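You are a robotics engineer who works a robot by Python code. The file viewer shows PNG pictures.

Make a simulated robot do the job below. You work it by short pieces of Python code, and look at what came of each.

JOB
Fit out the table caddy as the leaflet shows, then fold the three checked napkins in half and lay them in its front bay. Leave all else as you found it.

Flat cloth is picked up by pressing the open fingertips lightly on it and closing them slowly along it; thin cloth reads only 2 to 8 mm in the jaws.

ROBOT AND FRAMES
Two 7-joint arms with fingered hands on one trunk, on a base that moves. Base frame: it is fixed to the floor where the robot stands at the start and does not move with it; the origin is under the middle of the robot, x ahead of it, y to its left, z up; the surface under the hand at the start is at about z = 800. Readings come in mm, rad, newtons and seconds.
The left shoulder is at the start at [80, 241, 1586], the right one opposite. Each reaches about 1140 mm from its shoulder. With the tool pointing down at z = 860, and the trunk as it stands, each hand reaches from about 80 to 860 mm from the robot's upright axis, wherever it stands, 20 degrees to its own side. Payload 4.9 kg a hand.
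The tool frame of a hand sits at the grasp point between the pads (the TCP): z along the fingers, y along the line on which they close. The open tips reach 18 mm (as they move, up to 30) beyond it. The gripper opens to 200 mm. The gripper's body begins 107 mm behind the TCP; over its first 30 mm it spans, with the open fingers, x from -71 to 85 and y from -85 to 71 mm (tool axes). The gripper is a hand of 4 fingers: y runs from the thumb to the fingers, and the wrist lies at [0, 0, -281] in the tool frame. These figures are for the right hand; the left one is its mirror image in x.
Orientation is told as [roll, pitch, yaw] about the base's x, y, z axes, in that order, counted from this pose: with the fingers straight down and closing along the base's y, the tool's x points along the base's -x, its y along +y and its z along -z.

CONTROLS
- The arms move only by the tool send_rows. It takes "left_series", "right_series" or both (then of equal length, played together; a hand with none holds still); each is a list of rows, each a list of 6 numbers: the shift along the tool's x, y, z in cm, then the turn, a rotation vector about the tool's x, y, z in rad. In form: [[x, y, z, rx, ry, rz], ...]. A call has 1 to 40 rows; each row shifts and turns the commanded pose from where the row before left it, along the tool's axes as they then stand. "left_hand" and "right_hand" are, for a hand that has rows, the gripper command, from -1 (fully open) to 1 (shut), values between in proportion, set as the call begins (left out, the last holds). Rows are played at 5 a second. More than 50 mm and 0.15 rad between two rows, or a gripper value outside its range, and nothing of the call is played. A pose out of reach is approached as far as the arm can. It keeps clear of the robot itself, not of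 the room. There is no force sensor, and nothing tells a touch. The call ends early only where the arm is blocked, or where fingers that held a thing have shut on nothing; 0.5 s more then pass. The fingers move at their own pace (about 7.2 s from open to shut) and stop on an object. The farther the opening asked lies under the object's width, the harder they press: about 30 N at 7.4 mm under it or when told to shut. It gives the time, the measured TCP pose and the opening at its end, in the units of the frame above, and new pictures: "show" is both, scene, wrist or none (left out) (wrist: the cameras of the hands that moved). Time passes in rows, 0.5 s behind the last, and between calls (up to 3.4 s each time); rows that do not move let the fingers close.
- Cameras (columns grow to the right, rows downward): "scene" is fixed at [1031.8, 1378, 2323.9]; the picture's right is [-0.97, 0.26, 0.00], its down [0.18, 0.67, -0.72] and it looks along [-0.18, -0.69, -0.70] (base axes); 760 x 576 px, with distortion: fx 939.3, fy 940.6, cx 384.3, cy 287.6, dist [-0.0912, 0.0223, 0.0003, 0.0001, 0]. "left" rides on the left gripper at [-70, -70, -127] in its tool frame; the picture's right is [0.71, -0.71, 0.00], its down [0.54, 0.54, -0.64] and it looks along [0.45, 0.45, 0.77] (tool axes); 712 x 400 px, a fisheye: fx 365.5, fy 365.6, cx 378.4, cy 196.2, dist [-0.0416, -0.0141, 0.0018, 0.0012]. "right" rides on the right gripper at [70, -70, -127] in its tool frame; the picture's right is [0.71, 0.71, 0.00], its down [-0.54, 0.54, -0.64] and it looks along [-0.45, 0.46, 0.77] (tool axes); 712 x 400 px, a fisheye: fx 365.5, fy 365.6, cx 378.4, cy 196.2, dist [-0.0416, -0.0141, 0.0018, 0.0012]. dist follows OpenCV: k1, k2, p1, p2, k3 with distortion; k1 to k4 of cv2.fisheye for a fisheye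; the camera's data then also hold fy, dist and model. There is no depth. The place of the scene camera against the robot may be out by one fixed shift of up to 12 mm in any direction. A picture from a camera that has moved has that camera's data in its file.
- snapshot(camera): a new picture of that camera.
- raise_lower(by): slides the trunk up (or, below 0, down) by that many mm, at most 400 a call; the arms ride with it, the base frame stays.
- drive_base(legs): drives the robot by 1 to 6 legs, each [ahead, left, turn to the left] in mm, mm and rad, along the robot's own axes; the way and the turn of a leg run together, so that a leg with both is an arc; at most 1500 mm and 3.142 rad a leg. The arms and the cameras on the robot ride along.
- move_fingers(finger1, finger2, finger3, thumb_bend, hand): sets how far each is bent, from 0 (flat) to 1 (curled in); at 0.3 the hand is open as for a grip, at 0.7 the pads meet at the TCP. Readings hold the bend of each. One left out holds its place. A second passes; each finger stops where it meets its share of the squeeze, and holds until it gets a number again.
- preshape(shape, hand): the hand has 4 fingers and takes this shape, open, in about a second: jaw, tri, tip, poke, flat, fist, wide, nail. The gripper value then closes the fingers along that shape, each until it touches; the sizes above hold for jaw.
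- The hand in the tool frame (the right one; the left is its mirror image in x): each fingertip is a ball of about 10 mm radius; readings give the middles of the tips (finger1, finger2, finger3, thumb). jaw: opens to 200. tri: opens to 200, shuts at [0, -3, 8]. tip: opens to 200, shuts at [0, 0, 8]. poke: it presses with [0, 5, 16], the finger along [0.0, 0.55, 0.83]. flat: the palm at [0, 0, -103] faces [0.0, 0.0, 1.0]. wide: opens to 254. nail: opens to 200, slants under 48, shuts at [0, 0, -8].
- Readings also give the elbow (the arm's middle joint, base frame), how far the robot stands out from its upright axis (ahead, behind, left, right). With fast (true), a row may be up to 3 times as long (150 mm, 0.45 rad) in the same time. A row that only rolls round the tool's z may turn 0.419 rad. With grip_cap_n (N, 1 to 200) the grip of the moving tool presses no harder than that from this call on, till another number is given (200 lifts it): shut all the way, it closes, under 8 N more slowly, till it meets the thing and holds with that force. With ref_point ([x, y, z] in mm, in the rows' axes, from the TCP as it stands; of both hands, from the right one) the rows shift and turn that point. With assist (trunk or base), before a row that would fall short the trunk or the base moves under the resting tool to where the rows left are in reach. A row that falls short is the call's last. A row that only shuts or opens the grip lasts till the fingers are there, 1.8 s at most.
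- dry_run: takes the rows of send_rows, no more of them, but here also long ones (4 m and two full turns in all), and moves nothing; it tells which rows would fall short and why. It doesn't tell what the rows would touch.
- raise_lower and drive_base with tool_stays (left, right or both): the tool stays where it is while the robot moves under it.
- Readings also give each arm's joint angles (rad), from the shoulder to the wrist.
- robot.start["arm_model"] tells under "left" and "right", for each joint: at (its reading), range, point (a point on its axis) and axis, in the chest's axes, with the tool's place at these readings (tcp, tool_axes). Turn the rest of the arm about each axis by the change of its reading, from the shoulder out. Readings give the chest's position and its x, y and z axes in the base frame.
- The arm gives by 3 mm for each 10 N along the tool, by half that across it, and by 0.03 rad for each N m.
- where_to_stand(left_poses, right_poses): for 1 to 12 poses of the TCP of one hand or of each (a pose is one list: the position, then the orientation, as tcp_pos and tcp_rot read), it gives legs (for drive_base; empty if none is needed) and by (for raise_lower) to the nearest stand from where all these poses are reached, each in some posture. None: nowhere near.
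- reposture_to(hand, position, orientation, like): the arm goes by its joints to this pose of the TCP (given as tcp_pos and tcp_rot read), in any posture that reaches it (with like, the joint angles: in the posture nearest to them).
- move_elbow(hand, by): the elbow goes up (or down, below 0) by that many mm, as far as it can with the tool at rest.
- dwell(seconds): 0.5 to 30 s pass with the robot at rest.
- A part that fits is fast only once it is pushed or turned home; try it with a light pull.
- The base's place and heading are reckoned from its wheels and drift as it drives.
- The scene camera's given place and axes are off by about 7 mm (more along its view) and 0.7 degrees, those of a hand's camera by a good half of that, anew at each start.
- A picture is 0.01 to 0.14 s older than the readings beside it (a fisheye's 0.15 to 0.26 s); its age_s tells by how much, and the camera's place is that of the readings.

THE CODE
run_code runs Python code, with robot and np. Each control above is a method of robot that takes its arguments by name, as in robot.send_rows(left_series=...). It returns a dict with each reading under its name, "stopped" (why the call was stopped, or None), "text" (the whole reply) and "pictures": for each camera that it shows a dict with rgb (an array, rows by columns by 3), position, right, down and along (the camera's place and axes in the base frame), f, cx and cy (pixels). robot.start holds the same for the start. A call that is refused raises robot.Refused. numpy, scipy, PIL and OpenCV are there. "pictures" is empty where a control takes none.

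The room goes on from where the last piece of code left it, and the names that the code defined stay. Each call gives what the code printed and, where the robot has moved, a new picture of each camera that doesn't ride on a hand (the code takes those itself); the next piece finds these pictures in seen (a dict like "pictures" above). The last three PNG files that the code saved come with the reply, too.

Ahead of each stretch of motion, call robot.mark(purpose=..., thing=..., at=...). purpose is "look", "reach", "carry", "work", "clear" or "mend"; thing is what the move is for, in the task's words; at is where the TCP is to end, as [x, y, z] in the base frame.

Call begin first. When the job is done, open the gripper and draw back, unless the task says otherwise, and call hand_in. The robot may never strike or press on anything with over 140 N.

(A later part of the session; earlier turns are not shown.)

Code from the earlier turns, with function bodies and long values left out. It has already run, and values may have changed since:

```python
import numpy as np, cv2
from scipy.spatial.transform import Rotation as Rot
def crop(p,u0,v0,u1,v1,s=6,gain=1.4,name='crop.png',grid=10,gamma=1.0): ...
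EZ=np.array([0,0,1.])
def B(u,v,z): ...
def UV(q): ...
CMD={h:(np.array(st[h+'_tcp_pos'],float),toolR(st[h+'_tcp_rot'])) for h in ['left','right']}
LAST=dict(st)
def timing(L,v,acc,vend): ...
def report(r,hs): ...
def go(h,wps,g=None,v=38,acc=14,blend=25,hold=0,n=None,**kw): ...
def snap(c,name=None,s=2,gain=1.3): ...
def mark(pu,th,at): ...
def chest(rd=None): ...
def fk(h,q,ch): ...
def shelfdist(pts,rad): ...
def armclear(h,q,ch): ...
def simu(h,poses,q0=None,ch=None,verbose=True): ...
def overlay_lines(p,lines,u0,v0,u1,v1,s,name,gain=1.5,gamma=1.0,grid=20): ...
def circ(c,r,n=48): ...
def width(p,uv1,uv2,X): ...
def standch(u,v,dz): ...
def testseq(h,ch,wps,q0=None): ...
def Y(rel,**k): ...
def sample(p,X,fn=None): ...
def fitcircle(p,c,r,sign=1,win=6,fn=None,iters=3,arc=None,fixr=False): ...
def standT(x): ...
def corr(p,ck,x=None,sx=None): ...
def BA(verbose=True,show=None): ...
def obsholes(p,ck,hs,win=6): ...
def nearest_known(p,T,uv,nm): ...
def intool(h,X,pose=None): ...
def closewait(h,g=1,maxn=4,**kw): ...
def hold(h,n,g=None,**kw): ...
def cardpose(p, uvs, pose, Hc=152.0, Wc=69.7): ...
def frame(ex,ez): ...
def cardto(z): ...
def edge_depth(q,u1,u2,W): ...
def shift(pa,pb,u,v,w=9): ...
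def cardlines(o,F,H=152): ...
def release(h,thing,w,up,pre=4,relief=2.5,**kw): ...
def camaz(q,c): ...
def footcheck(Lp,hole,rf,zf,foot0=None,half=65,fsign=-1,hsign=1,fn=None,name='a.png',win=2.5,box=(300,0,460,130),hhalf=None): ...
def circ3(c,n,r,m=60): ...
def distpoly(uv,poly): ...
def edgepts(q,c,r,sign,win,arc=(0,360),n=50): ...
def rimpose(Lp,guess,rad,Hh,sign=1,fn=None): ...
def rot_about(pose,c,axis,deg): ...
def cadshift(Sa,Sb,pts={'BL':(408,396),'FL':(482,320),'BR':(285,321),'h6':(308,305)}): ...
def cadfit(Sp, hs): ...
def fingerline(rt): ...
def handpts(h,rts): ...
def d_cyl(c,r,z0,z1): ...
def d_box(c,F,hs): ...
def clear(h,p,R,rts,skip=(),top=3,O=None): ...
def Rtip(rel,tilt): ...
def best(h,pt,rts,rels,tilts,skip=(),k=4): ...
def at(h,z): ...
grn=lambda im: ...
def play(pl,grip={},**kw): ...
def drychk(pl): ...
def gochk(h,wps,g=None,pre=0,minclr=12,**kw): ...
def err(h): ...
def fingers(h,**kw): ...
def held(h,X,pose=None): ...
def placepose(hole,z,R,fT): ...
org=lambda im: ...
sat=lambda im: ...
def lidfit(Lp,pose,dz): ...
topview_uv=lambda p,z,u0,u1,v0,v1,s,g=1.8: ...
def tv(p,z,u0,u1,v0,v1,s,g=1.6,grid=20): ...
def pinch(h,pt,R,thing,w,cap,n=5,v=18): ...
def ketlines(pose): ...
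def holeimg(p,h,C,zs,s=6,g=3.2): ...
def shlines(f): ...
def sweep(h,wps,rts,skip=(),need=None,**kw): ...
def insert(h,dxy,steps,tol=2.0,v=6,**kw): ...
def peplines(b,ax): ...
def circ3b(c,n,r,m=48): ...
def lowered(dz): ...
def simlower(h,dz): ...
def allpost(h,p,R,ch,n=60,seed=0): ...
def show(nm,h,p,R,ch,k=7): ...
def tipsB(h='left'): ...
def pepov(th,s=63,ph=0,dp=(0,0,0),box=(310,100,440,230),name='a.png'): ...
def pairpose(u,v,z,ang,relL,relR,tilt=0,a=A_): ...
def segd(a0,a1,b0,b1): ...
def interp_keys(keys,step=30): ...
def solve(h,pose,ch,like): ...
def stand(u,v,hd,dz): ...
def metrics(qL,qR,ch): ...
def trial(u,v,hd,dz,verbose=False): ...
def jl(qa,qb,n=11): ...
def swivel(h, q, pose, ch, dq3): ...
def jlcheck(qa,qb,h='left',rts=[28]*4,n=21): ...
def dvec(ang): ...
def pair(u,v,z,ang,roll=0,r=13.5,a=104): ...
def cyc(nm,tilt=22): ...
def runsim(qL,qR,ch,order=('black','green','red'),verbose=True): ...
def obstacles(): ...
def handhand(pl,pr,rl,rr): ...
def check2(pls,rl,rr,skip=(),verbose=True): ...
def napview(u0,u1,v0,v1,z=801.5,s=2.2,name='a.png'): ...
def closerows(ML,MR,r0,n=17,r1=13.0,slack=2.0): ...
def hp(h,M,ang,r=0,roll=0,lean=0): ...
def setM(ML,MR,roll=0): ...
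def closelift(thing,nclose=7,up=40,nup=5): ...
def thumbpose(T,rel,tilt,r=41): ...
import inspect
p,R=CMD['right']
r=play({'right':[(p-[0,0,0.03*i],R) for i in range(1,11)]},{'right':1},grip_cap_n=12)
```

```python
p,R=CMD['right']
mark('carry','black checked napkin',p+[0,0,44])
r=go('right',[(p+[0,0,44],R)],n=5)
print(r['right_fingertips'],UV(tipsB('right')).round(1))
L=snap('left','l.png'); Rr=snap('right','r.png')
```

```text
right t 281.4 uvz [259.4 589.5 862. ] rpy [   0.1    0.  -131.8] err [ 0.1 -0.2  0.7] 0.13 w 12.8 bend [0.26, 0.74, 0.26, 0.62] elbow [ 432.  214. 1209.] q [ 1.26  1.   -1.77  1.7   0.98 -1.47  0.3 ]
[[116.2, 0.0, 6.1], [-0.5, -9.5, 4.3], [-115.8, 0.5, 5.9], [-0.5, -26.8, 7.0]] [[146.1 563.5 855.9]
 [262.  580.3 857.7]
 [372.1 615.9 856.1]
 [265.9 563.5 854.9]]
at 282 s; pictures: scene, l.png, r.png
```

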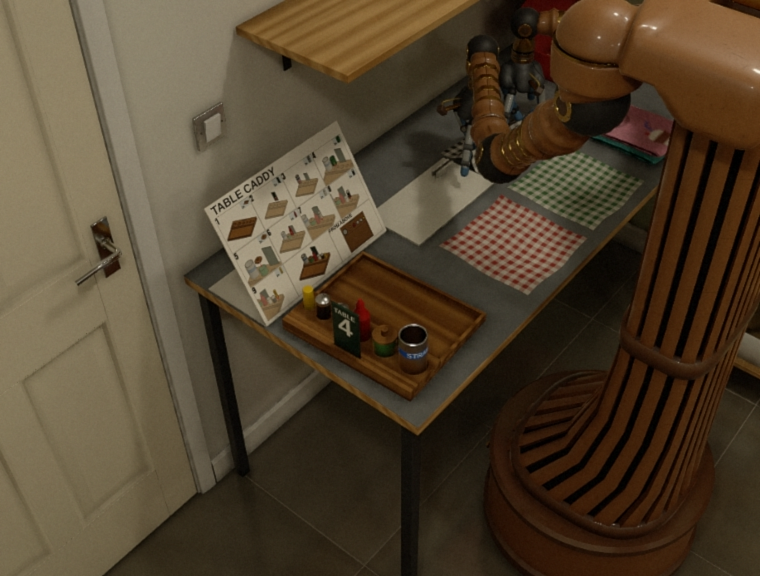

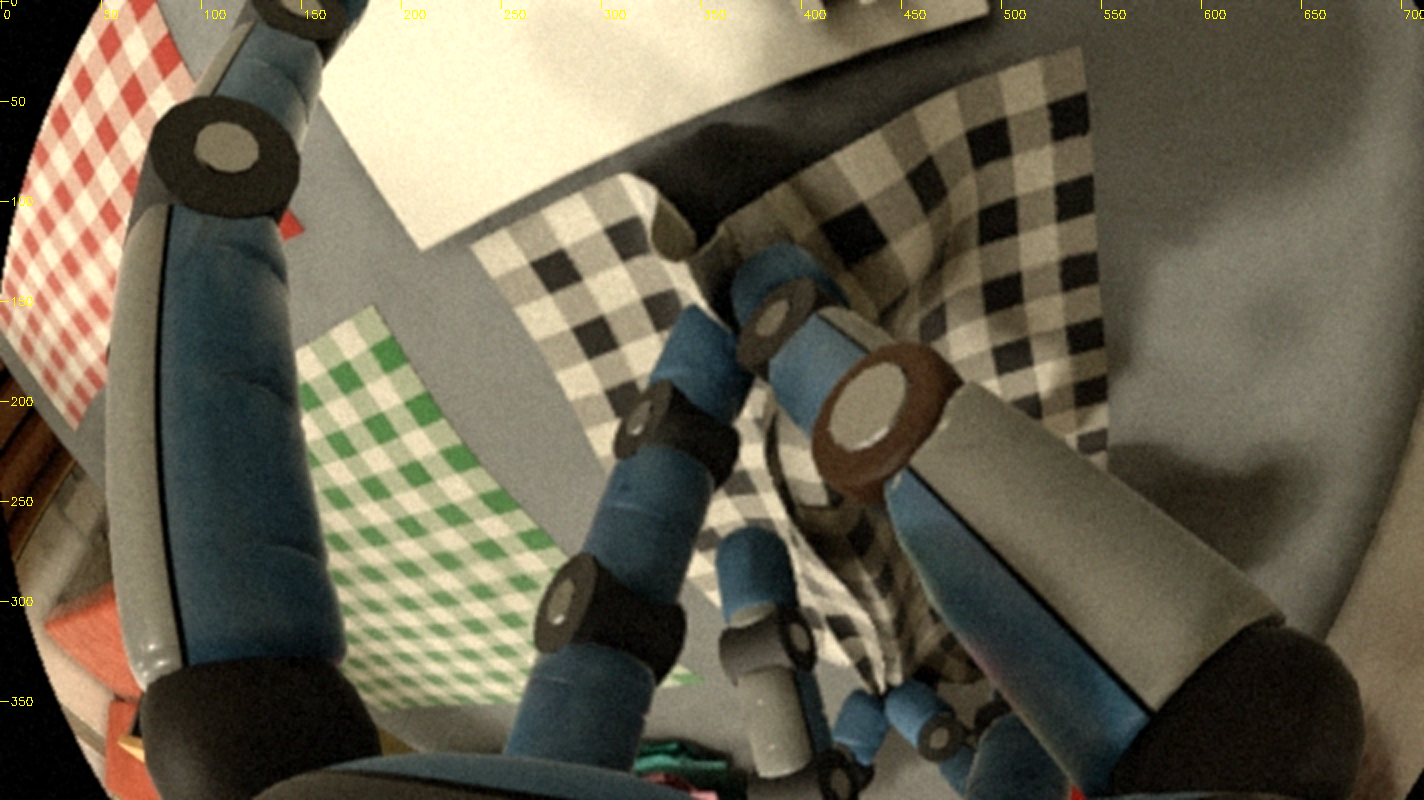

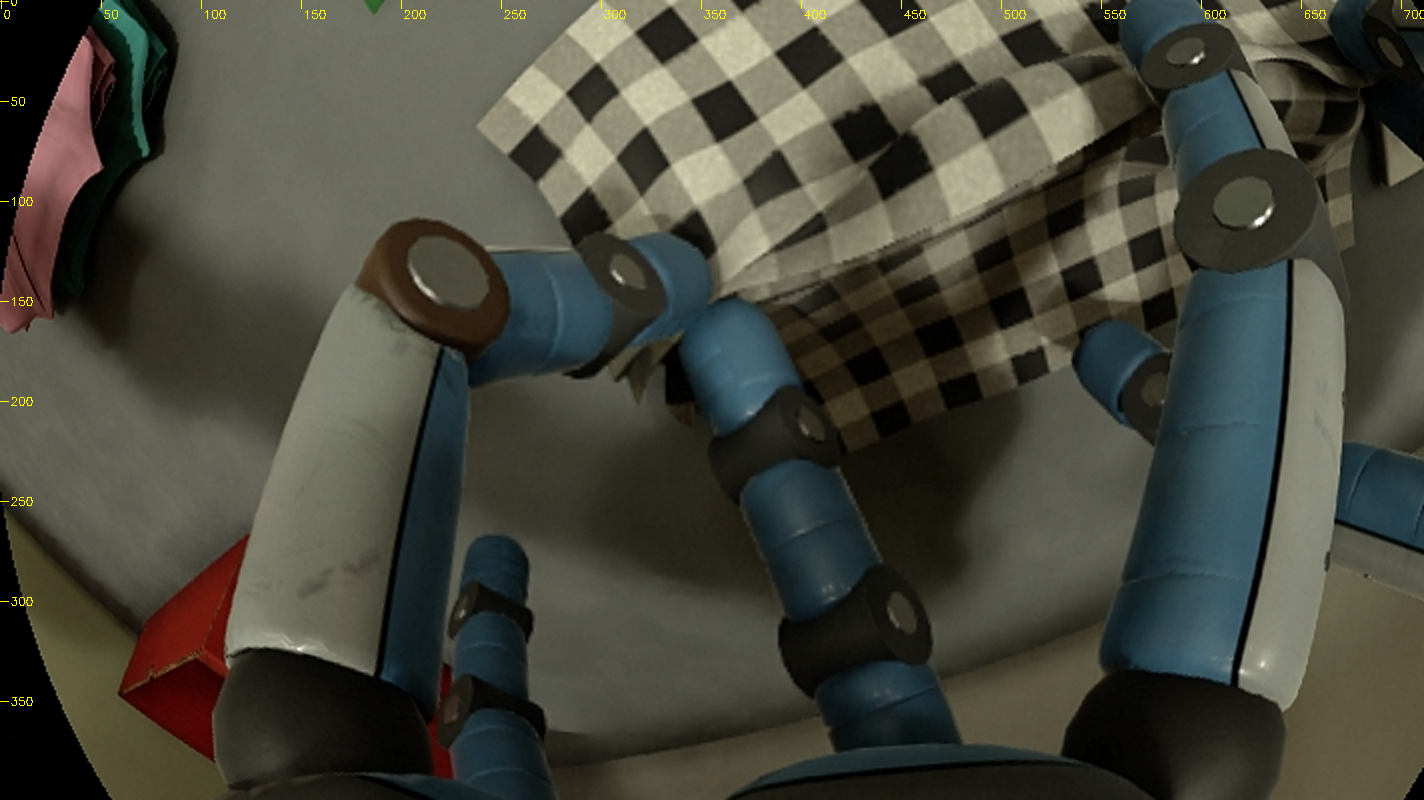

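```python
from scipy.interpolate import PchipInterpolator
def PT(h):
    t=np.array(LAST[h+'_fingertips']); return (t[1]+t[3])/2
def pinch(h):
    p,R=CMD[h]; return p+R@PT(h)
def yawrel(R):
    # yaw relative to table
    best=min(np.arange(-180,360,0.5),key=lambda a:Rot.from_matrix(Y(a).T@R).magnitude()); return best
def pairstate():
    ML,MR=UV(pinch('left')),UV(pinch('right')); d=MR-ML; ang=np.degrees(np.arctan2(d[1],d[0]))
    c=(ML+MR)/2
    yl=yawrel(CMD['left'][1]); yr=yawrel(CMD['right'][1])
    wrap=lambda a,c:(a-c+180)%360-180+c
    return np.array([c[0],c[1],c[2],ang,0,np.hypot(d[0],d[1])/2,wrap(yl-ang,100),wrap(yr-ang,-75),d[2]/2])
def pairpose(s,PTs=None):
    u,v,z,ang,roll,a,ol,orr,dz=s; c=B(u,v,z); d=dvec(ang); out={}
    for h,sg,o in (('left',-1,ol),('right',1,orr)):
        R=Rot.from_rotvec(d*np.radians(roll)).as_matrix()@Y(o+ang)
        M=c+sg*(d*a+EZ*dz); out[h]=(M-R@(PTs[h] if PTs else PT(h)),R)
    return out
def pairpath(keys,v=36,acc=12,n=None,wrot=290,PTs=None,smooth=25):
    K=np.array(keys,float)
    W=np.array([1,1,1,np.radians(1)*wrot,np.radians(1)*wrot,1,np.radians(1)*wrot,np.radians(1)*wrot,1])
    seg=np.linalg.norm(np.diff(K,axis=0)*W,axis=1); s=np.r_[0,np.cumsum(seg)]
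    f=PchipInterpolator(s,K); ss=np.linspace(0,s[-1],400); Kd=f(ss)
    ps=[pairpose(k,PTs) for k in Kd]
    ds=[max(max(np.linalg.norm(a[h][0]-b[h][0]),Rot.from_matrix(a[h][1].T@b[h][1]).magnitude()*wrot) for h in a) for a,b in zip(ps[:-1],ps[1:])]
    Sx=np.r_[0,np.cumsum(ds)+1e-9*np.arange(1,400)]; T,sx=timing(Sx[-1],v,acc,2)
    n=n or max(1,int(np.ceil(T[-1]))); q=np.interp(np.arange(1,n+1)/n*T[-1],T,sx); q[-1]=Sx[-1]
    Ks=f(np.interp(q,Sx,ss)); pp=[pairpose(k,PTs) for k in Ks]
    return {h:[x[h] for x in pp] for h in ('left','right')},Ks
s0=pairstate(); print(s0.round(1))
keys=[s0,[150,545,925,0,0,97,112,-72,0],[50,460,962,28,0,99,104,-75,0],[-150,420,968,72,0,99,102,-75,0],[-300,410,968,93,0,99,102,-75,0]]
PL,Ks=pairpath(keys,v=34)
print(Ks.round(0))
P2=check2(PL,[116,10,116,10],[116,10,116,27])
drychk(PL)
```

```text
[169.  582.9 851.3  -6.5   0.   95.4 118.  -70.5   4.3]
[[ 168.  581.  856.   -6.    0.   96.  118.  -71.    4.]
 [ 166.  575.  871.   -5.    0.   96.  117.  -71.    3.]
 [ 162.  565.  894.   -4.    0.   96.  115.  -71.    2.]
 [ 154.  551.  919.   -1.    0.   97.  113.  -72.    0.]
 [ 141.  532.  934.    3.    0.   97.  111.  -72.    0.]
 [ 124.  514.  944.    8.    0.   98.  109.  -73.    0.]
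 [ 105.  496.  951.   13.    0.   98.  107.  -74.    0.]
 [  84.  479.  957.   19.    0.   99.  105.  -75.    0.]
 [  59.  464.  961.   26.    0.   99.  104.  -75.    0.]
 [  33.  454.  963.   32.    0.   99.  104.  -75.    0.]
 [   8.  447.  964.   39.    0.   99.  103.  -75.    0.]
 [ -17.  440.  966.   45.    0.   99.  103.  -75.    0.]
 [ -42.  435.  966.   50.    0.   99.  103.  -75.    0.]
 [ -67.  431.  967.   56.    0.   99.  102.  -75.    0.]
 [ -92.  427.  968.   61.    0.   99.  102.  -75.    0.]
 [-117.  424.  968.   66.    0.   99.  102.  -75.    0.]
 [-143.  421.  968.   71.    0.   99.  102.  -75.    0.]
 [-169.  418.  968.   75.    0.   99.  102.  -75.    0.]
 [-195.  416.  968.   79.    0.   99.  102.  -75.    0.]
 [-222.  414.  968.   83.    0.   99.  102.  -75.    0.]
 [-248.  412.  968.   87.    0.   99.  102.  -75.    0.]
 [-270.  411.  968.   89.    0.   99.  102.  -75.    0.]
 [-286.  410.  968.   91.    0.   99.  102.  -75.    0.]
 [-296.  410.  968.   93.    0.   99.  102.  -75.    0.]
 [-300.  410.  968.   93.    0.   99.  102.  -75.    0.]]
rows 25 {'left': ((33.4, 'shelf', 'wrist'), 4), 'right': ((15.6, 'shelf', 'wrist'), 13)} hands ((4.8, 'f3', 'f1'), 16) 
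 shelf 34 16 ikerr 0.004 arms/trunk [ 75.  91. 221.] 
 end [ 1.18  0.89 -2.06  2.54  0.8  -1.89  0.09] [ 0.1   1.16 -1.62  1.67  1.15 -1.57 -0.3 ]
at 282 s; pictures: scene
```

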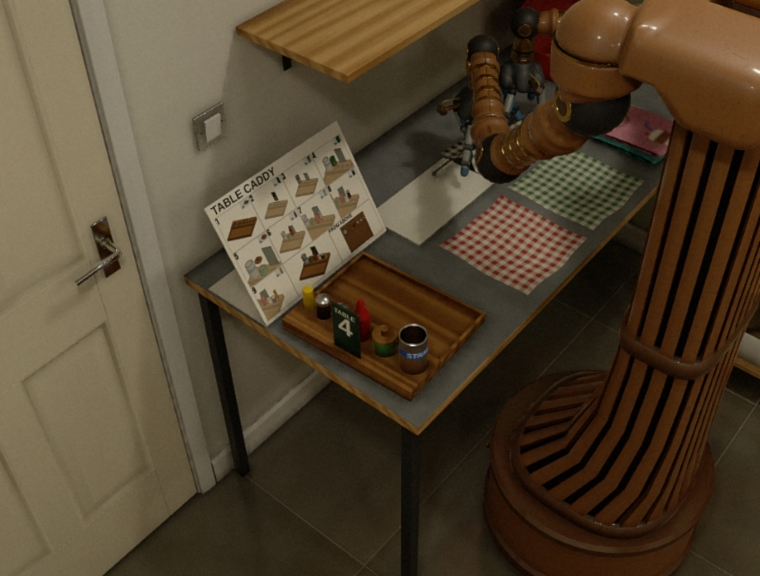

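```python
keys=[s0,[150,540,925,-2,0,97,114,-70,0],[50,435,962,22,0,99,108,-69,0],[-150,400,966,68,0,99,107,-69,0],[-330,408,964,93,0,99,107,-69,0]]
PL,Ks=pairpath(keys,v=34)
P2=check2(PL,[116,10,116,10],[116,10,116,27])
oL=simu('left',PL['left'],verbose=False); oR=simu('right',PL['right'],verbose=False)
for k,a,b in zip(Ks,oL,oR): print(k[:4].round(),a[0].round(2),b[0].round(2),round(b[3]))
drychk(PL)
```

```text
rows 26 {'left': ((34.6, 'shelf', 'wrist'), 4), 'right': ((31.3, 'shelf', 'wrist'), 25)} hands ((23.1, 'f3', 'f1'), 15) 
 shelf 35 29 ikerr 0.013 arms/trunk [ 67.  91. 210.] 
 end [ 1.03  1.28 -2.16  2.53  0.92 -1.5   0.38] [ 0.03  1.16 -1.61  1.6   1.16 -1.55 -0.4 ]
[168. 581. 856.  -6.] [-0.47  0.66 -0.46  1.12  0.28 -1.72 -1.89] [ 1.26  1.01 -1.76  1.69  0.98 -1.48  0.3 ] 101
[166. 574. 871.  -6.] [-0.46  0.64 -0.46  1.19  0.28 -1.77 -1.88] [ 1.27  1.02 -1.76  1.73  0.99 -1.5   0.31] 88
[162. 562. 895.  -5.] [-0.45  0.62 -0.46  1.29  0.28 -1.85 -1.87] [ 1.29  1.04 -1.75  1.8   1.01 -1.53  0.32] 69
[153. 546. 920.  -3.] [-0.44  0.59 -0.47  1.41  0.27 -1.93 -1.84] [ 1.31  1.06 -1.75  1.87  1.03 -1.57  0.32] 50
[140. 524. 934.   0.] [-0.24  0.61 -0.76  1.54  0.44 -1.96 -1.66] [ 1.33  1.07 -1.76  1.95  1.04 -1.59  0.32] 37
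[125. 502. 943.   4.] [-0.05  0.66 -1.05  1.65  0.61 -1.95 -1.45] [ 1.34  1.08 -1.78  2.01  1.04 -1.6   0.3 ] 32
[108. 481. 951.   8.] [ 0.06  0.7  -1.22  1.76  0.71 -1.94 -1.29] [ 1.33  1.09 -1.8   2.07  1.04 -1.62  0.29] 33
[ 89. 461. 956.  13.] [ 0.15  0.73 -1.35  1.87  0.77 -1.94 -1.13] [ 1.32  1.1  -1.82  2.12  1.04 -1.63  0.27] 38
[ 66. 443. 961.  18.] [ 0.23  0.76 -1.45  1.97  0.82 -1.93 -0.97] [ 1.28  1.1  -1.83  2.16  1.04 -1.63  0.25] 42
[ 39. 431. 962.  25.] [ 0.31  0.77 -1.54  2.06  0.84 -1.93 -0.82] [ 1.22  1.1  -1.84  2.18  1.04 -1.64  0.22] 44
[ 12. 423. 963.  31.] [ 0.38  0.72 -1.58  2.13  0.81 -1.98 -0.71] [ 1.14  1.1  -1.83  2.18  1.04 -1.64  0.18] 43
[-14. 416. 964.  38.] [ 0.45  0.73 -1.65  2.2   0.81 -1.97 -0.57] [ 1.06  1.1  -1.83  2.17  1.04 -1.64  0.14] 42
[-39. 411. 965.  44.] [ 0.52  0.74 -1.71  2.25  0.82 -1.97 -0.44] [ 0.97  1.1  -1.82  2.16  1.05 -1.64  0.1 ] 41
[-65. 406. 965.  50.] [ 0.58  0.75 -1.76  2.3   0.81 -1.97 -0.33] [ 0.88  1.1  -1.81  2.14  1.05 -1.64  0.06] 40
[-90. 403. 966.  56.] [ 0.64  0.76 -1.81  2.35  0.81 -1.97 -0.23] [ 0.79  1.1  -1.79  2.11  1.06 -1.64  0.02] 39
[-115.  401.  966.   61.] [ 0.71  0.76 -1.86  2.39  0.8  -1.97 -0.14] [ 0.71  1.1  -1.77  2.08  1.07 -1.64 -0.02] 38
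[-141.  400.  966.   66.] [ 0.78  0.77 -1.9   2.42  0.79 -1.97 -0.07] [ 0.62  1.11 -1.75  2.04  1.08 -1.63 -0.07] 37
[-167.  400.  966.   71.] [ 0.85  0.77 -1.94  2.45  0.78 -1.97 -0.03] [ 0.53  1.11 -1.73  1.99  1.09 -1.62 -0.11] 35
[-194.  400.  966.   75.] [ 0.93  0.78 -1.98  2.48  0.77 -1.97  0.01] [ 0.44  1.12 -1.71  1.94  1.1  -1.62 -0.15] 35
[-221.  401.  966.   79.] [ 1.01  0.8  -2.02  2.51  0.77 -1.96  0.04] [ 0.36  1.12 -1.69  1.88  1.11 -1.61 -0.2 ] 34
[-249.  402.  965.   83.] [ 1.09  0.82 -2.05  2.53  0.77 -1.94  0.06] [ 0.27  1.13 -1.67  1.82  1.12 -1.59 -0.24] 34
[-276.  403.  965.   87.] [ 1.14  0.87 -2.07  2.53  0.79 -1.89  0.1 ] [ 0.19  1.14 -1.65  1.75  1.13 -1.58 -0.29] 33
[-299.  405.  965.   89.] [ 1.16  0.95 -2.08  2.53  0.82 -1.82  0.15] [ 0.12  1.15 -1.63  1.69  1.14 -1.57 -0.33] 32
[-315.  406.  964.   91.] [ 1.14  1.05 -2.1   2.53  0.86 -1.72  0.21] [ 0.07  1.15 -1.62  1.65  1.15 -1.56 -0.37] 30
[-326.  408.  964.   93.] [ 1.1   1.16 -2.13  2.53  0.89 -1.62  0.29] [ 0.04  1.16 -1.61  1.62  1.16 -1.55 -0.39] 29
[-330.  408.  964.   93.] [ 1.03  1.28 -2.16  2.53  0.92 -1.5   0.38] [ 0.03  1.16 -1.61  1.6   1.16 -1.55 -0.4 ] 29
at 282 s; pictures: scene
```

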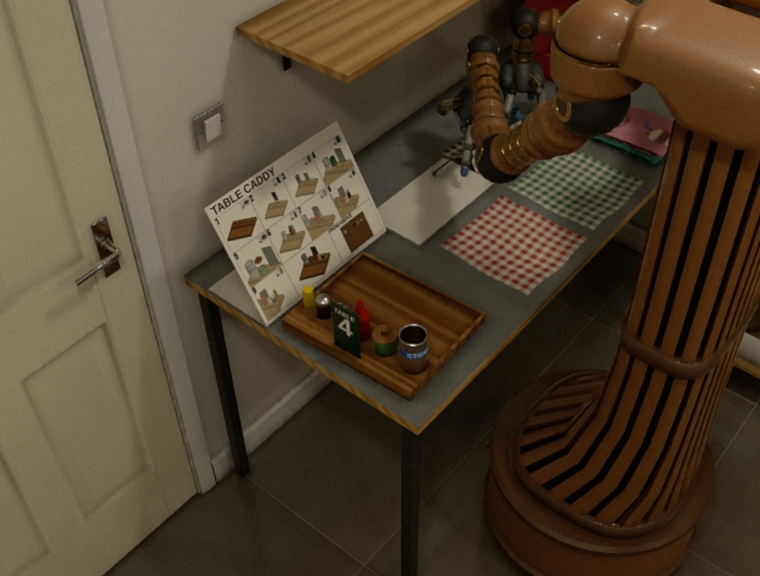

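```python
ch0=chest(); print(ch0)
def chup(dz):
    return (ch0[0]+[0,0,dz],ch0[1])
for dz in (40,70):
    s1=s0.copy(); s1[2]+=dz
    keys=[s1,[140,525,max(930,s1[2]+20),0,0,97,114,-70,0],[50,435,962,22,0,99,108,-69,0],[-150,400,966,68,0,99,107,-69,0],[-330,408,964,93,0,99,107,-69,0],[-440,408,930,93,0,99,107,-69,0],[-521,408,845,93,12,99,107,-69,0]]
    PL,Ks=pairpath(keys,v=34)
    oL=simu('left',PL['left'],ch=chup(dz),verbose=False); oR=simu('right',PL['right'],ch=chup(dz),verbose=False)
    print(dz,np.array([metrics(a[0],b[0],chup(dz)) for a,b in zip(oL,oR)]).min(0).round())
    for k,a,b in list(zip(Ks,oL,oR))[::2]: print(k[:4].round(),a[0].round(2),round(a[3]),b[0].round(2),round(b[3]))
```

```text
(array([ 109.3,   98.4, 1455.3]), array([[ 0.584 ,  0.8117,  0.0001],
       [-0.8117,  0.584 , -0.005 ],
       [-0.0041,  0.0028,  1.    ]]))
40 [ 65.  84. 116.]
[167. 579. 894.  -6.] [-0.47  0.65 -0.46  1.13  0.28 -1.72 -1.89] 72 [ 1.26  1.01 -1.77  1.69  0.98 -1.47  0.3 ] 63
[153. 547. 917.  -3.] [-0.44  0.57 -0.47  1.34  0.26 -1.84 -1.84] 47 [ 1.31  1.02 -1.8   1.81  0.98 -1.51  0.3 ] 51
[125. 503. 939.   4.] [-0.21  0.51 -0.77  1.59  0.37 -1.94 -1.63] 45 [ 1.34  1.04 -1.84  1.95  0.98 -1.55  0.28] 36
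[ 90. 462. 955.  12.] [ 0.13  0.6  -1.27  1.81  0.62 -1.93 -1.26] 82 [ 1.33  1.06 -1.88  2.07  0.98 -1.57  0.25] 39
[ 41. 432. 962.  24.] [ 0.34  0.65 -1.54  2.    0.71 -1.93 -0.93] 126 [ 1.23  1.07 -1.9   2.13  0.97 -1.59  0.19] 44
[-12. 417. 964.  37.] [ 0.52  0.61 -1.68  2.14  0.67 -1.97 -0.7 ] 160 [ 1.07  1.06 -1.89  2.12  0.98 -1.59  0.12] 42
[-63. 407. 965.  50.] [ 0.67  0.63 -1.83  2.25  0.67 -1.97 -0.47] 185 [ 0.9   1.06 -1.87  2.09  0.99 -1.59  0.03] 40
[-113.  401.  966.   61.] [ 0.83  0.64 -1.94  2.33  0.65 -1.97 -0.3 ] 201 [ 0.72  1.06 -1.83  2.03  1.   -1.59 -0.05] 38
[-165.  400.  966.   71.] [ 0.99  0.65 -2.05  2.39  0.63 -1.97 -0.18] 209 [ 0.54  1.06 -1.78  1.95  1.02 -1.58 -0.14] 35
[-216.  403.  966.   81.] [ 1.13  0.68 -2.12  2.43  0.62 -1.96 -0.08] 211 [ 0.37  1.08 -1.73  1.84  1.05 -1.56 -0.25] 33
[-270.  406.  965.   89.] [ 1.28  0.73 -2.17  2.47  0.63 -1.93 -0.02] 209 [ 0.19  1.1  -1.69  1.71  1.09 -1.53 -0.36] 31
[-331.  408.  964.   93.] [ 1.42  0.83 -2.21  2.5   0.66 -1.85 -0.04] 207 [ 0.02  1.11 -1.63  1.55  1.11 -1.51 -0.42] 29
[-397.  408.  949.   93.] [ 1.57  0.96 -2.25  2.48  0.7  -1.7  -0.16] 210 [-0.15  1.11 -1.58  1.35  1.12 -1.47 -0.45] 37
[-457.  408.  920.   93.] [ 1.67  1.06 -2.3   2.41  0.71 -1.55 -0.28] 218 [-0.33  1.11 -1.54  1.11  1.14 -1.39 -0.51] 54
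[-501.  408.  877.   93.] [ 1.67  1.07 -2.36  2.32  0.61 -1.53 -0.3 ] 234 [-0.41  1.06 -1.5   0.95  1.13 -1.22 -0.59] 80
[-519.  408.  850.   93.] [ 1.64  1.05 -2.4   2.25  0.53 -1.54 -0.27] 249 [-0.43  1.02 -1.48  0.89  1.13 -1.11 -0.64] 97
70 [ 62.  77. 104.]
[167. 578. 923.  -6.] [-0.47  0.65 -0.46  1.13  0.28 -1.72 -1.89] 43 [ 1.26  1.   -1.77  1.69  0.98 -1.47  0.3 ] 35
[151. 544. 935.  -3.] [-0.44  0.55 -0.47  1.34  0.25 -1.82 -1.84] 28 [ 1.31  1.01 -1.81  1.8   0.97 -1.49  0.29] 33
[121. 499. 948.   4.] [-0.41  0.41 -0.48  1.58  0.2  -1.94 -1.76] 43 [ 1.34  1.03 -1.87  1.93  0.95 -1.52  0.27] 29
[ 85. 458. 958.  13.] [ 0.05  0.42 -1.08  1.8   0.4  -1.97 -1.42] 86 [ 1.33  1.04 -1.92  2.03  0.94 -1.53  0.23] 38
[ 35. 430. 963.  26.] [ 0.38  0.49 -1.5   1.98  0.53 -1.96 -1.07] 130 [ 1.22  1.04 -1.95  2.08  0.93 -1.54  0.17] 44
[-17. 416. 964.  39.] [ 0.6   0.52 -1.73  2.11  0.56 -1.96 -0.78] 162 [ 1.06  1.04 -1.93  2.08  0.93 -1.55  0.09] 42
[-67. 406. 965.  51.] [ 0.79  0.52 -1.9   2.21  0.54 -1.97 -0.58] 186 [ 0.89  1.03 -1.9   2.04  0.94 -1.56  0.  ] 39
[-118.  401.  966.   62.] [ 0.98  0.53 -2.04  2.29  0.51 -1.97 -0.43] 202 [ 0.71  1.03 -1.86  1.98  0.96 -1.55 -0.08] 37
[-169.  400.  966.   71.] [ 1.13  0.57 -2.15  2.35  0.51 -1.96 -0.3 ] 209 [ 0.54  1.03 -1.81  1.9   0.98 -1.55 -0.17] 35
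[-220.  403.  966.   81.] [ 1.27  0.61 -2.22  2.39  0.51 -1.93 -0.19] 211 [ 0.36  1.04 -1.76  1.79  1.02 -1.52 -0.28] 32
[-273.  406.  965.   89.] [ 1.39  0.67 -2.26  2.42  0.53 -1.9  -0.12] 209 [ 0.18  1.06 -1.7   1.66  1.05 -1.5  -0.39] 31
[-334.  408.  964.   93.] [ 1.52  0.78 -2.29  2.44  0.58 -1.82 -0.13] 207 [ 0.01  1.08 -1.65  1.5   1.08 -1.47 -0.44] 29
[-399.  408.  948.   93.] [ 1.64  0.91 -2.31  2.42  0.63 -1.68 -0.24] 210 [-0.17  1.08 -1.59  1.3   1.1  -1.43 -0.47] 37
[-459.  408.  918.   93.] [ 1.72  1.   -2.34  2.35  0.64 -1.54 -0.35] 218 [-0.36  1.07 -1.54  1.04  1.12 -1.34 -0.54] 55
[-501.  408.  876.   93.] [ 1.71  1.01 -2.4   2.25  0.55 -1.51 -0.36] 235 [-0.45  1.03 -1.49  0.86  1.13 -1.17 -0.63] 80
[-519.  408.  849.   93.] [ 1.68  0.99 -2.43  2.18  0.48 -1.52 -0.33] 249 [-0.48  0.99 -1.47  0.79  1.14 -1.06 -0.69] 97
at 282 s; pictures: none, as the robot has not moved
```

```python
mark('carry','black checked napkin',B(-335,310,975))
r=robot.raise_lower(by=40)
for h in CMD: CMD[h]=(CMD[h][0]+[0,0,40],CMD[h][1])
report(r,['left','right'])
s1=pairstate(); print(s1.round(1))
keys=[s1,[140,525,930,0,0,97,114,-70,0],[50,435,962,22,0,99,108,-69,0],[-150,400,966,68,0,99,107,-69,0],[-330,408,964,93,0,99,107,-69,0]]
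PL,Ks=pairpath(keys,v=34)
P2=check2(PL,[116,10,116,10],[116,10,116,27])
assert max(np.linalg.norm(err(h)) for h in CMD)<6
drychk(PL)
r=play(PL)
print(r['left_fingertips'],r['right_fingertips'])
L=snap('left','l.png'); Rr=snap('right','r.png'); S=snap('scene'); crop(S,280,170,600,410,4,1.3,'s.png',20)
```

```text
left t 282.7 uvz [ 74.9 594.1 901.8] rpy [-0.2 -0.4 56.9] err [ 0.4 -0.6  2.1] 0.15 w 0.0 bend [0.26, 0.67, 0.26, 0.7] elbow [-238.  315. 1164.] q [-0.48  0.65 -0.44  1.12  0.26 -1.72 -1.89]
right t 282.7 uvz [259.  589.8 900.9] rpy [   0.     0.  -131.7] err [-0.3  0.2 -0.4] 0.01 w 12.8 bend [0.26, 0.74, 0.26, 0.62] elbow [ 432.  215. 1250.] q [ 1.26  1.   -1.77  1.69  0.98 -1.47  0.3 ]
[169.  582.9 891.3  -6.5   0.   95.4 118.  -70.5   4.3]
rows 25 {'left': ((37.8, 'shelf', 'wrist'), 3), 'right': ((31.3, 'shelf', 'wrist'), 24)} hands ((23.1, 'f3', 'f1'), 14) 
 shelf 38 29 ikerr 0.0 arms/trunk [ 75.  82. 204.] 
 end [ 1.42  0.83 -2.21  2.5   0.66 -1.85 -0.04] [ 0.03  1.11 -1.64  1.55  1.11 -1.51 -0.42]
left t 289.5 uvz [-324.8  308.8  977.7] rpy [  0.2   0.3 145.2] err [ 1.  -0.7  1. ] 0.38 w 0.0 bend [0.26, 0.66, 0.26, 0.7] elbow [-728.  213. 1244.] q [ 1.21  1.03 -2.22  2.51  0.75 -1.68  0.2 ]
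right t 289.5 uvz [-352.3  499.5  968.4] rpy [  0.1  -0.2 -31.1] err [-0.7  0.5 -1.2] 0.47 w 9.0 bend [0.26, 0.74, 0.26, 0.63] elbow [  62.  458. 1294.] q [ 0.04  1.11 -1.64  1.58  1.1  -1.51 -0.41]
[[-116.3, -0.3, 7.2], [-1.6, 10.2, 13.3], [115.8, 0.4, 6.2], [-0.1, -7.4, 11.4]] [[116.2, 0.0, 6.1], [-2.4, -8.0, 4.2], [-115.8, 0.5, 5.9], [0.0, -25.3, 7.4]]
at 291 s; pictures: scene, l.png, r.png, s.png
```

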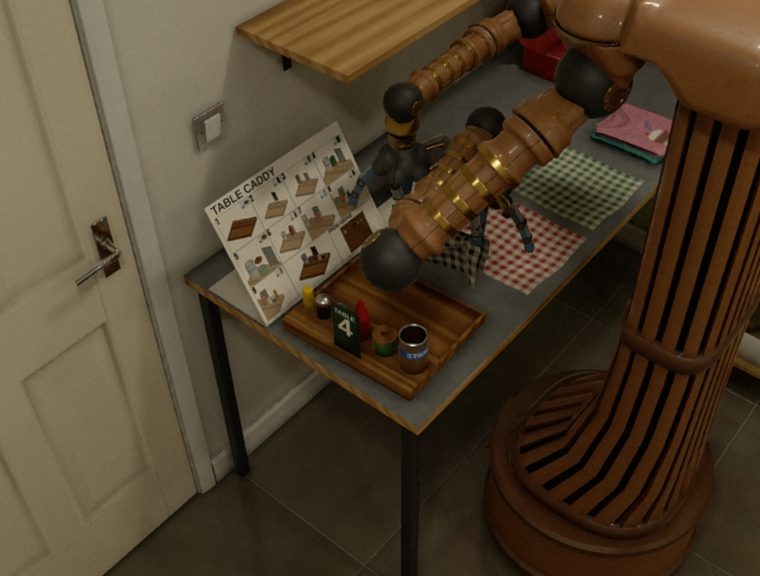

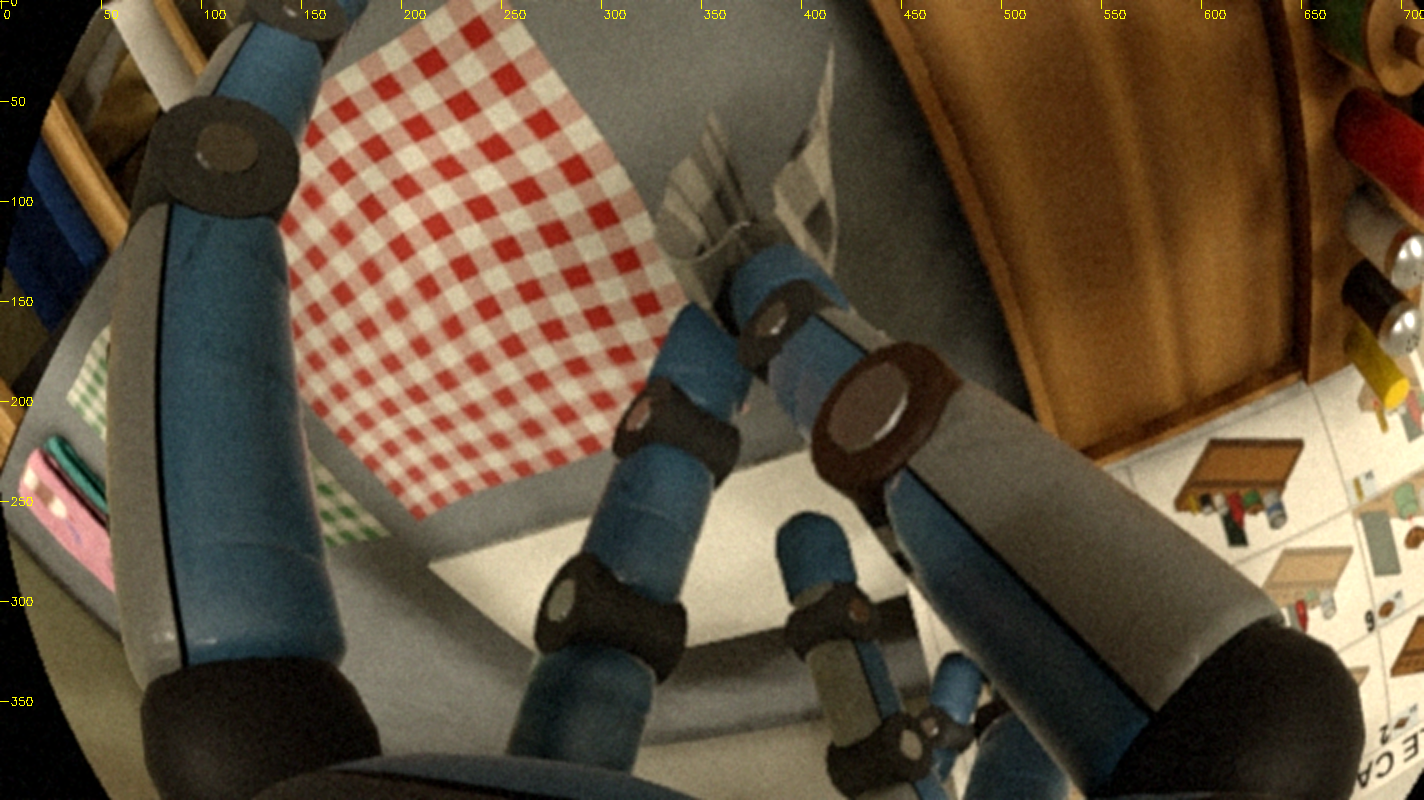

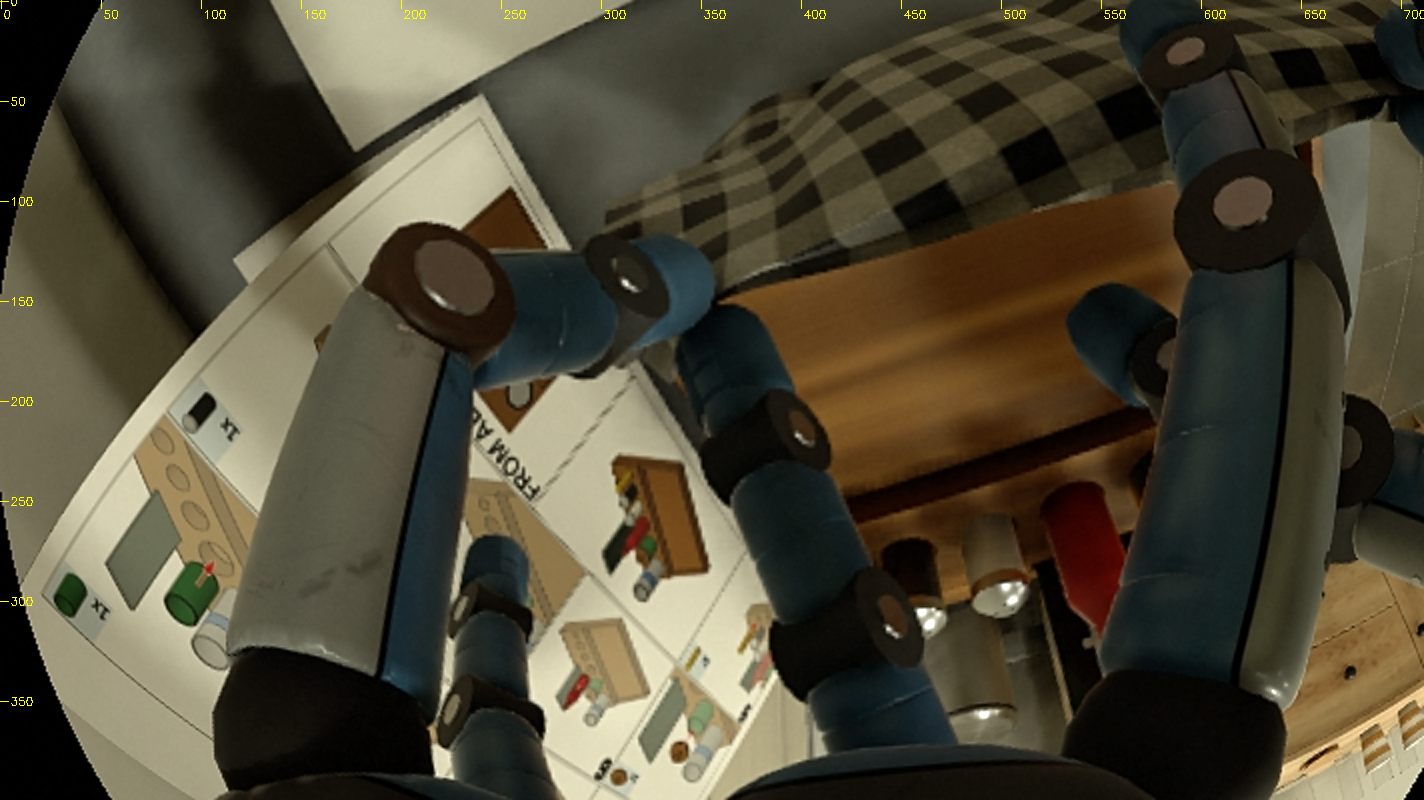

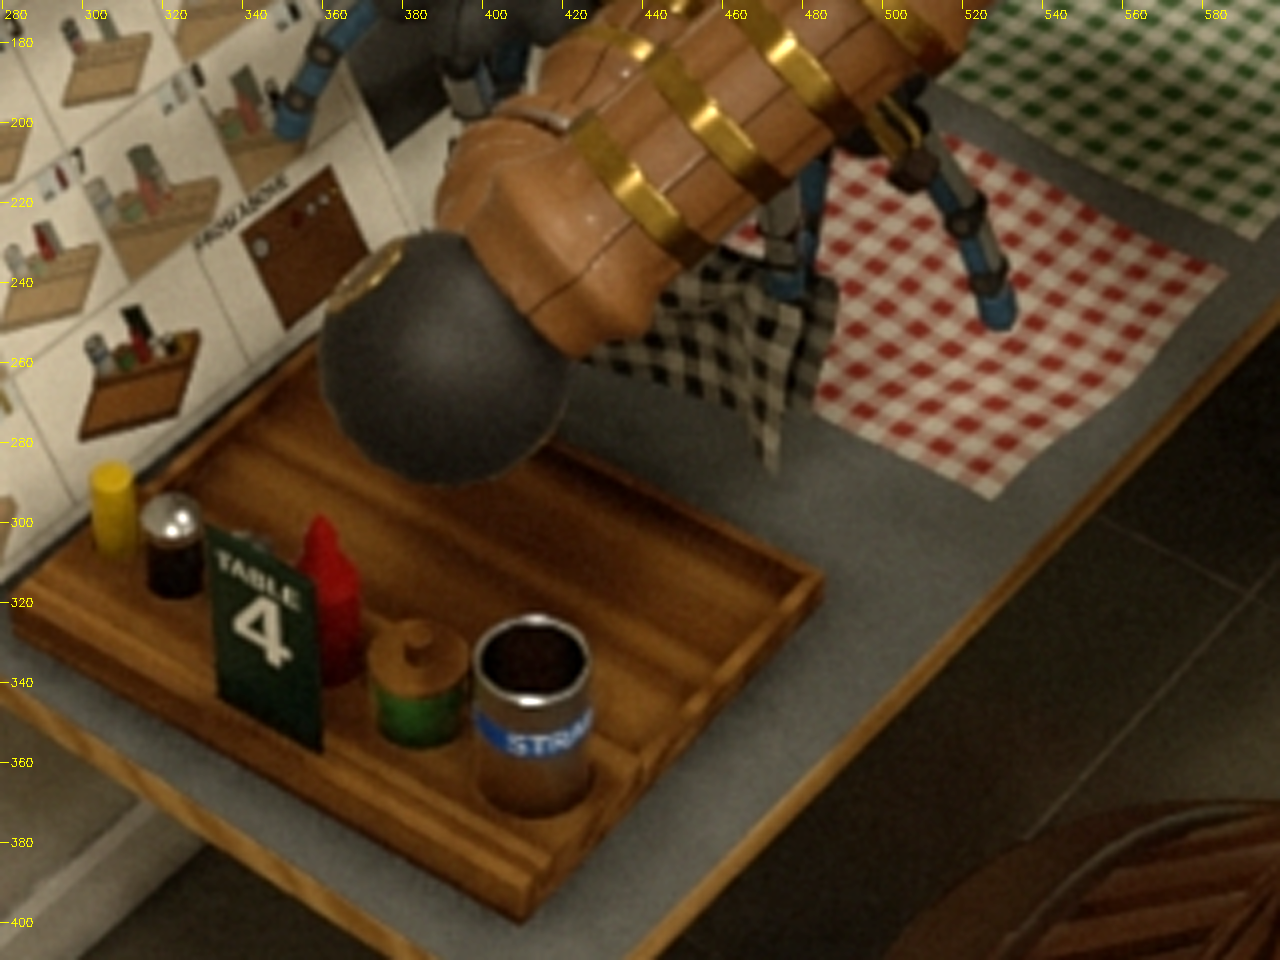

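```python
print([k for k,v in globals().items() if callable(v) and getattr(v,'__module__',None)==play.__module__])
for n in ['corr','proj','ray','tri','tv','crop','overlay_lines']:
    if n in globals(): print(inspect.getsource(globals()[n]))
def avg(c,n=4):
    ps=[snap(c) for _ in range(n)]; p=dict(ps[-1]); p['rgb']=np.mean([x['rgb'].astype(float) for x in ps],0).astype(np.uint8); return p
S=avg('scene'); L=avg('left'); Rr=avg('right')
crop(S,410,210,510,300,11,2.0,'s.png',10); crop(L,310,10,470,170,7,1.8,'l.png',10); crop(Rr,290,0,712,200,3.5,2.2,'r.png',20)
```

```text
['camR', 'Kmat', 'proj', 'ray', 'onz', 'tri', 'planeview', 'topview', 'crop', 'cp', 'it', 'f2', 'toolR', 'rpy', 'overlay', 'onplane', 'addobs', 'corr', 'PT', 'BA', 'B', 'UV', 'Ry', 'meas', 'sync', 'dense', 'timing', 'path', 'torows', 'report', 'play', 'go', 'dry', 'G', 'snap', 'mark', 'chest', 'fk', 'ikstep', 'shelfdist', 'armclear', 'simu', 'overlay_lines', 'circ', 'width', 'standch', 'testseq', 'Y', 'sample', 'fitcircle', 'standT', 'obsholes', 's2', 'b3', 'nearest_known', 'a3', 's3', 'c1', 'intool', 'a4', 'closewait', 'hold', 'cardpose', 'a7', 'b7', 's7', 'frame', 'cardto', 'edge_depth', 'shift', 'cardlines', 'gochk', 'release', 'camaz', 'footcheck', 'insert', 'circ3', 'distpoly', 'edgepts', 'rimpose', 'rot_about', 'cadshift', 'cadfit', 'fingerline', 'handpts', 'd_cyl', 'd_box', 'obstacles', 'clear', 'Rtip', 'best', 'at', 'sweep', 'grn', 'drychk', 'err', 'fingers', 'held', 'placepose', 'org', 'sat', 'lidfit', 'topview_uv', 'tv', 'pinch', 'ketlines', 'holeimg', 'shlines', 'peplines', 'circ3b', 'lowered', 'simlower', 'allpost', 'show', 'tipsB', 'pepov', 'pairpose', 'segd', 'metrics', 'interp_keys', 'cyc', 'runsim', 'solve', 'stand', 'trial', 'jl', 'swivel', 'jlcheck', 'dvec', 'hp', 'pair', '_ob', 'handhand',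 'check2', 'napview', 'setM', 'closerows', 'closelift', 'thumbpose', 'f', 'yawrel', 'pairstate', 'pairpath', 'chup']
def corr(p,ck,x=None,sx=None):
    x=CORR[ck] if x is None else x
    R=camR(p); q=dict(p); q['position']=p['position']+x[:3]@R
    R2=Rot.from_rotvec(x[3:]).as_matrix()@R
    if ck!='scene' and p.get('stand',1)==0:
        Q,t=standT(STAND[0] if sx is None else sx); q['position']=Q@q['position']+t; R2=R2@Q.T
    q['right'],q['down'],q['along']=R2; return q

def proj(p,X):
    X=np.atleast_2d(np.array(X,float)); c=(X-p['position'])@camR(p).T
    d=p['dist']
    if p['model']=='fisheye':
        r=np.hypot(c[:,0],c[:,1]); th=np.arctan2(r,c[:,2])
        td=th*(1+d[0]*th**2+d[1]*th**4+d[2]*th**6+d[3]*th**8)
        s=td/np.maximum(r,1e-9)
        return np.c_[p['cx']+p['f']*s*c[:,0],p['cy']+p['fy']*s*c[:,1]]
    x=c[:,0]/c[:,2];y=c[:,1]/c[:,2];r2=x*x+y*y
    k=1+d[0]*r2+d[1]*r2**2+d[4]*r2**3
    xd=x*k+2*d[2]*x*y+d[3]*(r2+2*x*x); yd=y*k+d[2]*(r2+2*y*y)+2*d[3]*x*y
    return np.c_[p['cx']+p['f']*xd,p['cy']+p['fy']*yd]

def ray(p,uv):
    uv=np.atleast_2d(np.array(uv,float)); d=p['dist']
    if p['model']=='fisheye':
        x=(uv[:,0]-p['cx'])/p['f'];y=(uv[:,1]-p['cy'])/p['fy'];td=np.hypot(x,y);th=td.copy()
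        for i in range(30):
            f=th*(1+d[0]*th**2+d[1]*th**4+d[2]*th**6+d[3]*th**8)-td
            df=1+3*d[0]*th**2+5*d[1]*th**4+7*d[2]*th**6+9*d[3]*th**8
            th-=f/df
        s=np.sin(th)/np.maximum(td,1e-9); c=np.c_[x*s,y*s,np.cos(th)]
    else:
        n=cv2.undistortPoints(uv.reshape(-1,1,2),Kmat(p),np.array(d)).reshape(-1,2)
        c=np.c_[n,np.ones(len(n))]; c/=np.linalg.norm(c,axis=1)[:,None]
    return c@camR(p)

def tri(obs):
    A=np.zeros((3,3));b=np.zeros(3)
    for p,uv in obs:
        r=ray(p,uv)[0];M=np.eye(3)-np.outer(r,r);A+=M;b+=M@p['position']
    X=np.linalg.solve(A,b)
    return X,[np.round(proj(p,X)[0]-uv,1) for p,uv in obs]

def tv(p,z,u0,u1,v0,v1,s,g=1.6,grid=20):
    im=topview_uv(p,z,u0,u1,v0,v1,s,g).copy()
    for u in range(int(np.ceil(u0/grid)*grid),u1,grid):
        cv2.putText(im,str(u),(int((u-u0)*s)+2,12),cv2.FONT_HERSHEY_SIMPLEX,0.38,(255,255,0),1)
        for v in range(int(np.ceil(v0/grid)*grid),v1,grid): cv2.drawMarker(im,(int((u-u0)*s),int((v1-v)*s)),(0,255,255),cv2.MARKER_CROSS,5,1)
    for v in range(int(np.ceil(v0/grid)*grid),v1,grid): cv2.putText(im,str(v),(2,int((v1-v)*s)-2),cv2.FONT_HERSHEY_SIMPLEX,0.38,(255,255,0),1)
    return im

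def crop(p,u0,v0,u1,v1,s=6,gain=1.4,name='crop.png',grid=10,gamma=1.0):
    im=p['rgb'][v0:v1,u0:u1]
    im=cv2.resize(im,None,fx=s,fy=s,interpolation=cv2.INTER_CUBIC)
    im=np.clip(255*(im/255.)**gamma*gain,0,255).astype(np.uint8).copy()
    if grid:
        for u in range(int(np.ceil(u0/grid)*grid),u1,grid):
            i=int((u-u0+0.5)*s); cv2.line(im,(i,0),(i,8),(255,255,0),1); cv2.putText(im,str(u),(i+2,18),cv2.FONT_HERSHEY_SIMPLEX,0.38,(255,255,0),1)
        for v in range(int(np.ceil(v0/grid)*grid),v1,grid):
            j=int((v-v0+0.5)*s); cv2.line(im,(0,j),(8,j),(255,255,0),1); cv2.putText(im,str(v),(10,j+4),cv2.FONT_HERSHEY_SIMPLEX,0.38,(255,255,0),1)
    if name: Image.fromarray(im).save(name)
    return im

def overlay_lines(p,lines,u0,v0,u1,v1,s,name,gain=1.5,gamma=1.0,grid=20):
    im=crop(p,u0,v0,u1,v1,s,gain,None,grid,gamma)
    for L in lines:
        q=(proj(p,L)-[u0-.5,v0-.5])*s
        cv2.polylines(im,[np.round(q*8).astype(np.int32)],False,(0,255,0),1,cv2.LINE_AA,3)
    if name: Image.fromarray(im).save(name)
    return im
at 291 s; pictures: s.png, l.png, r.png
```

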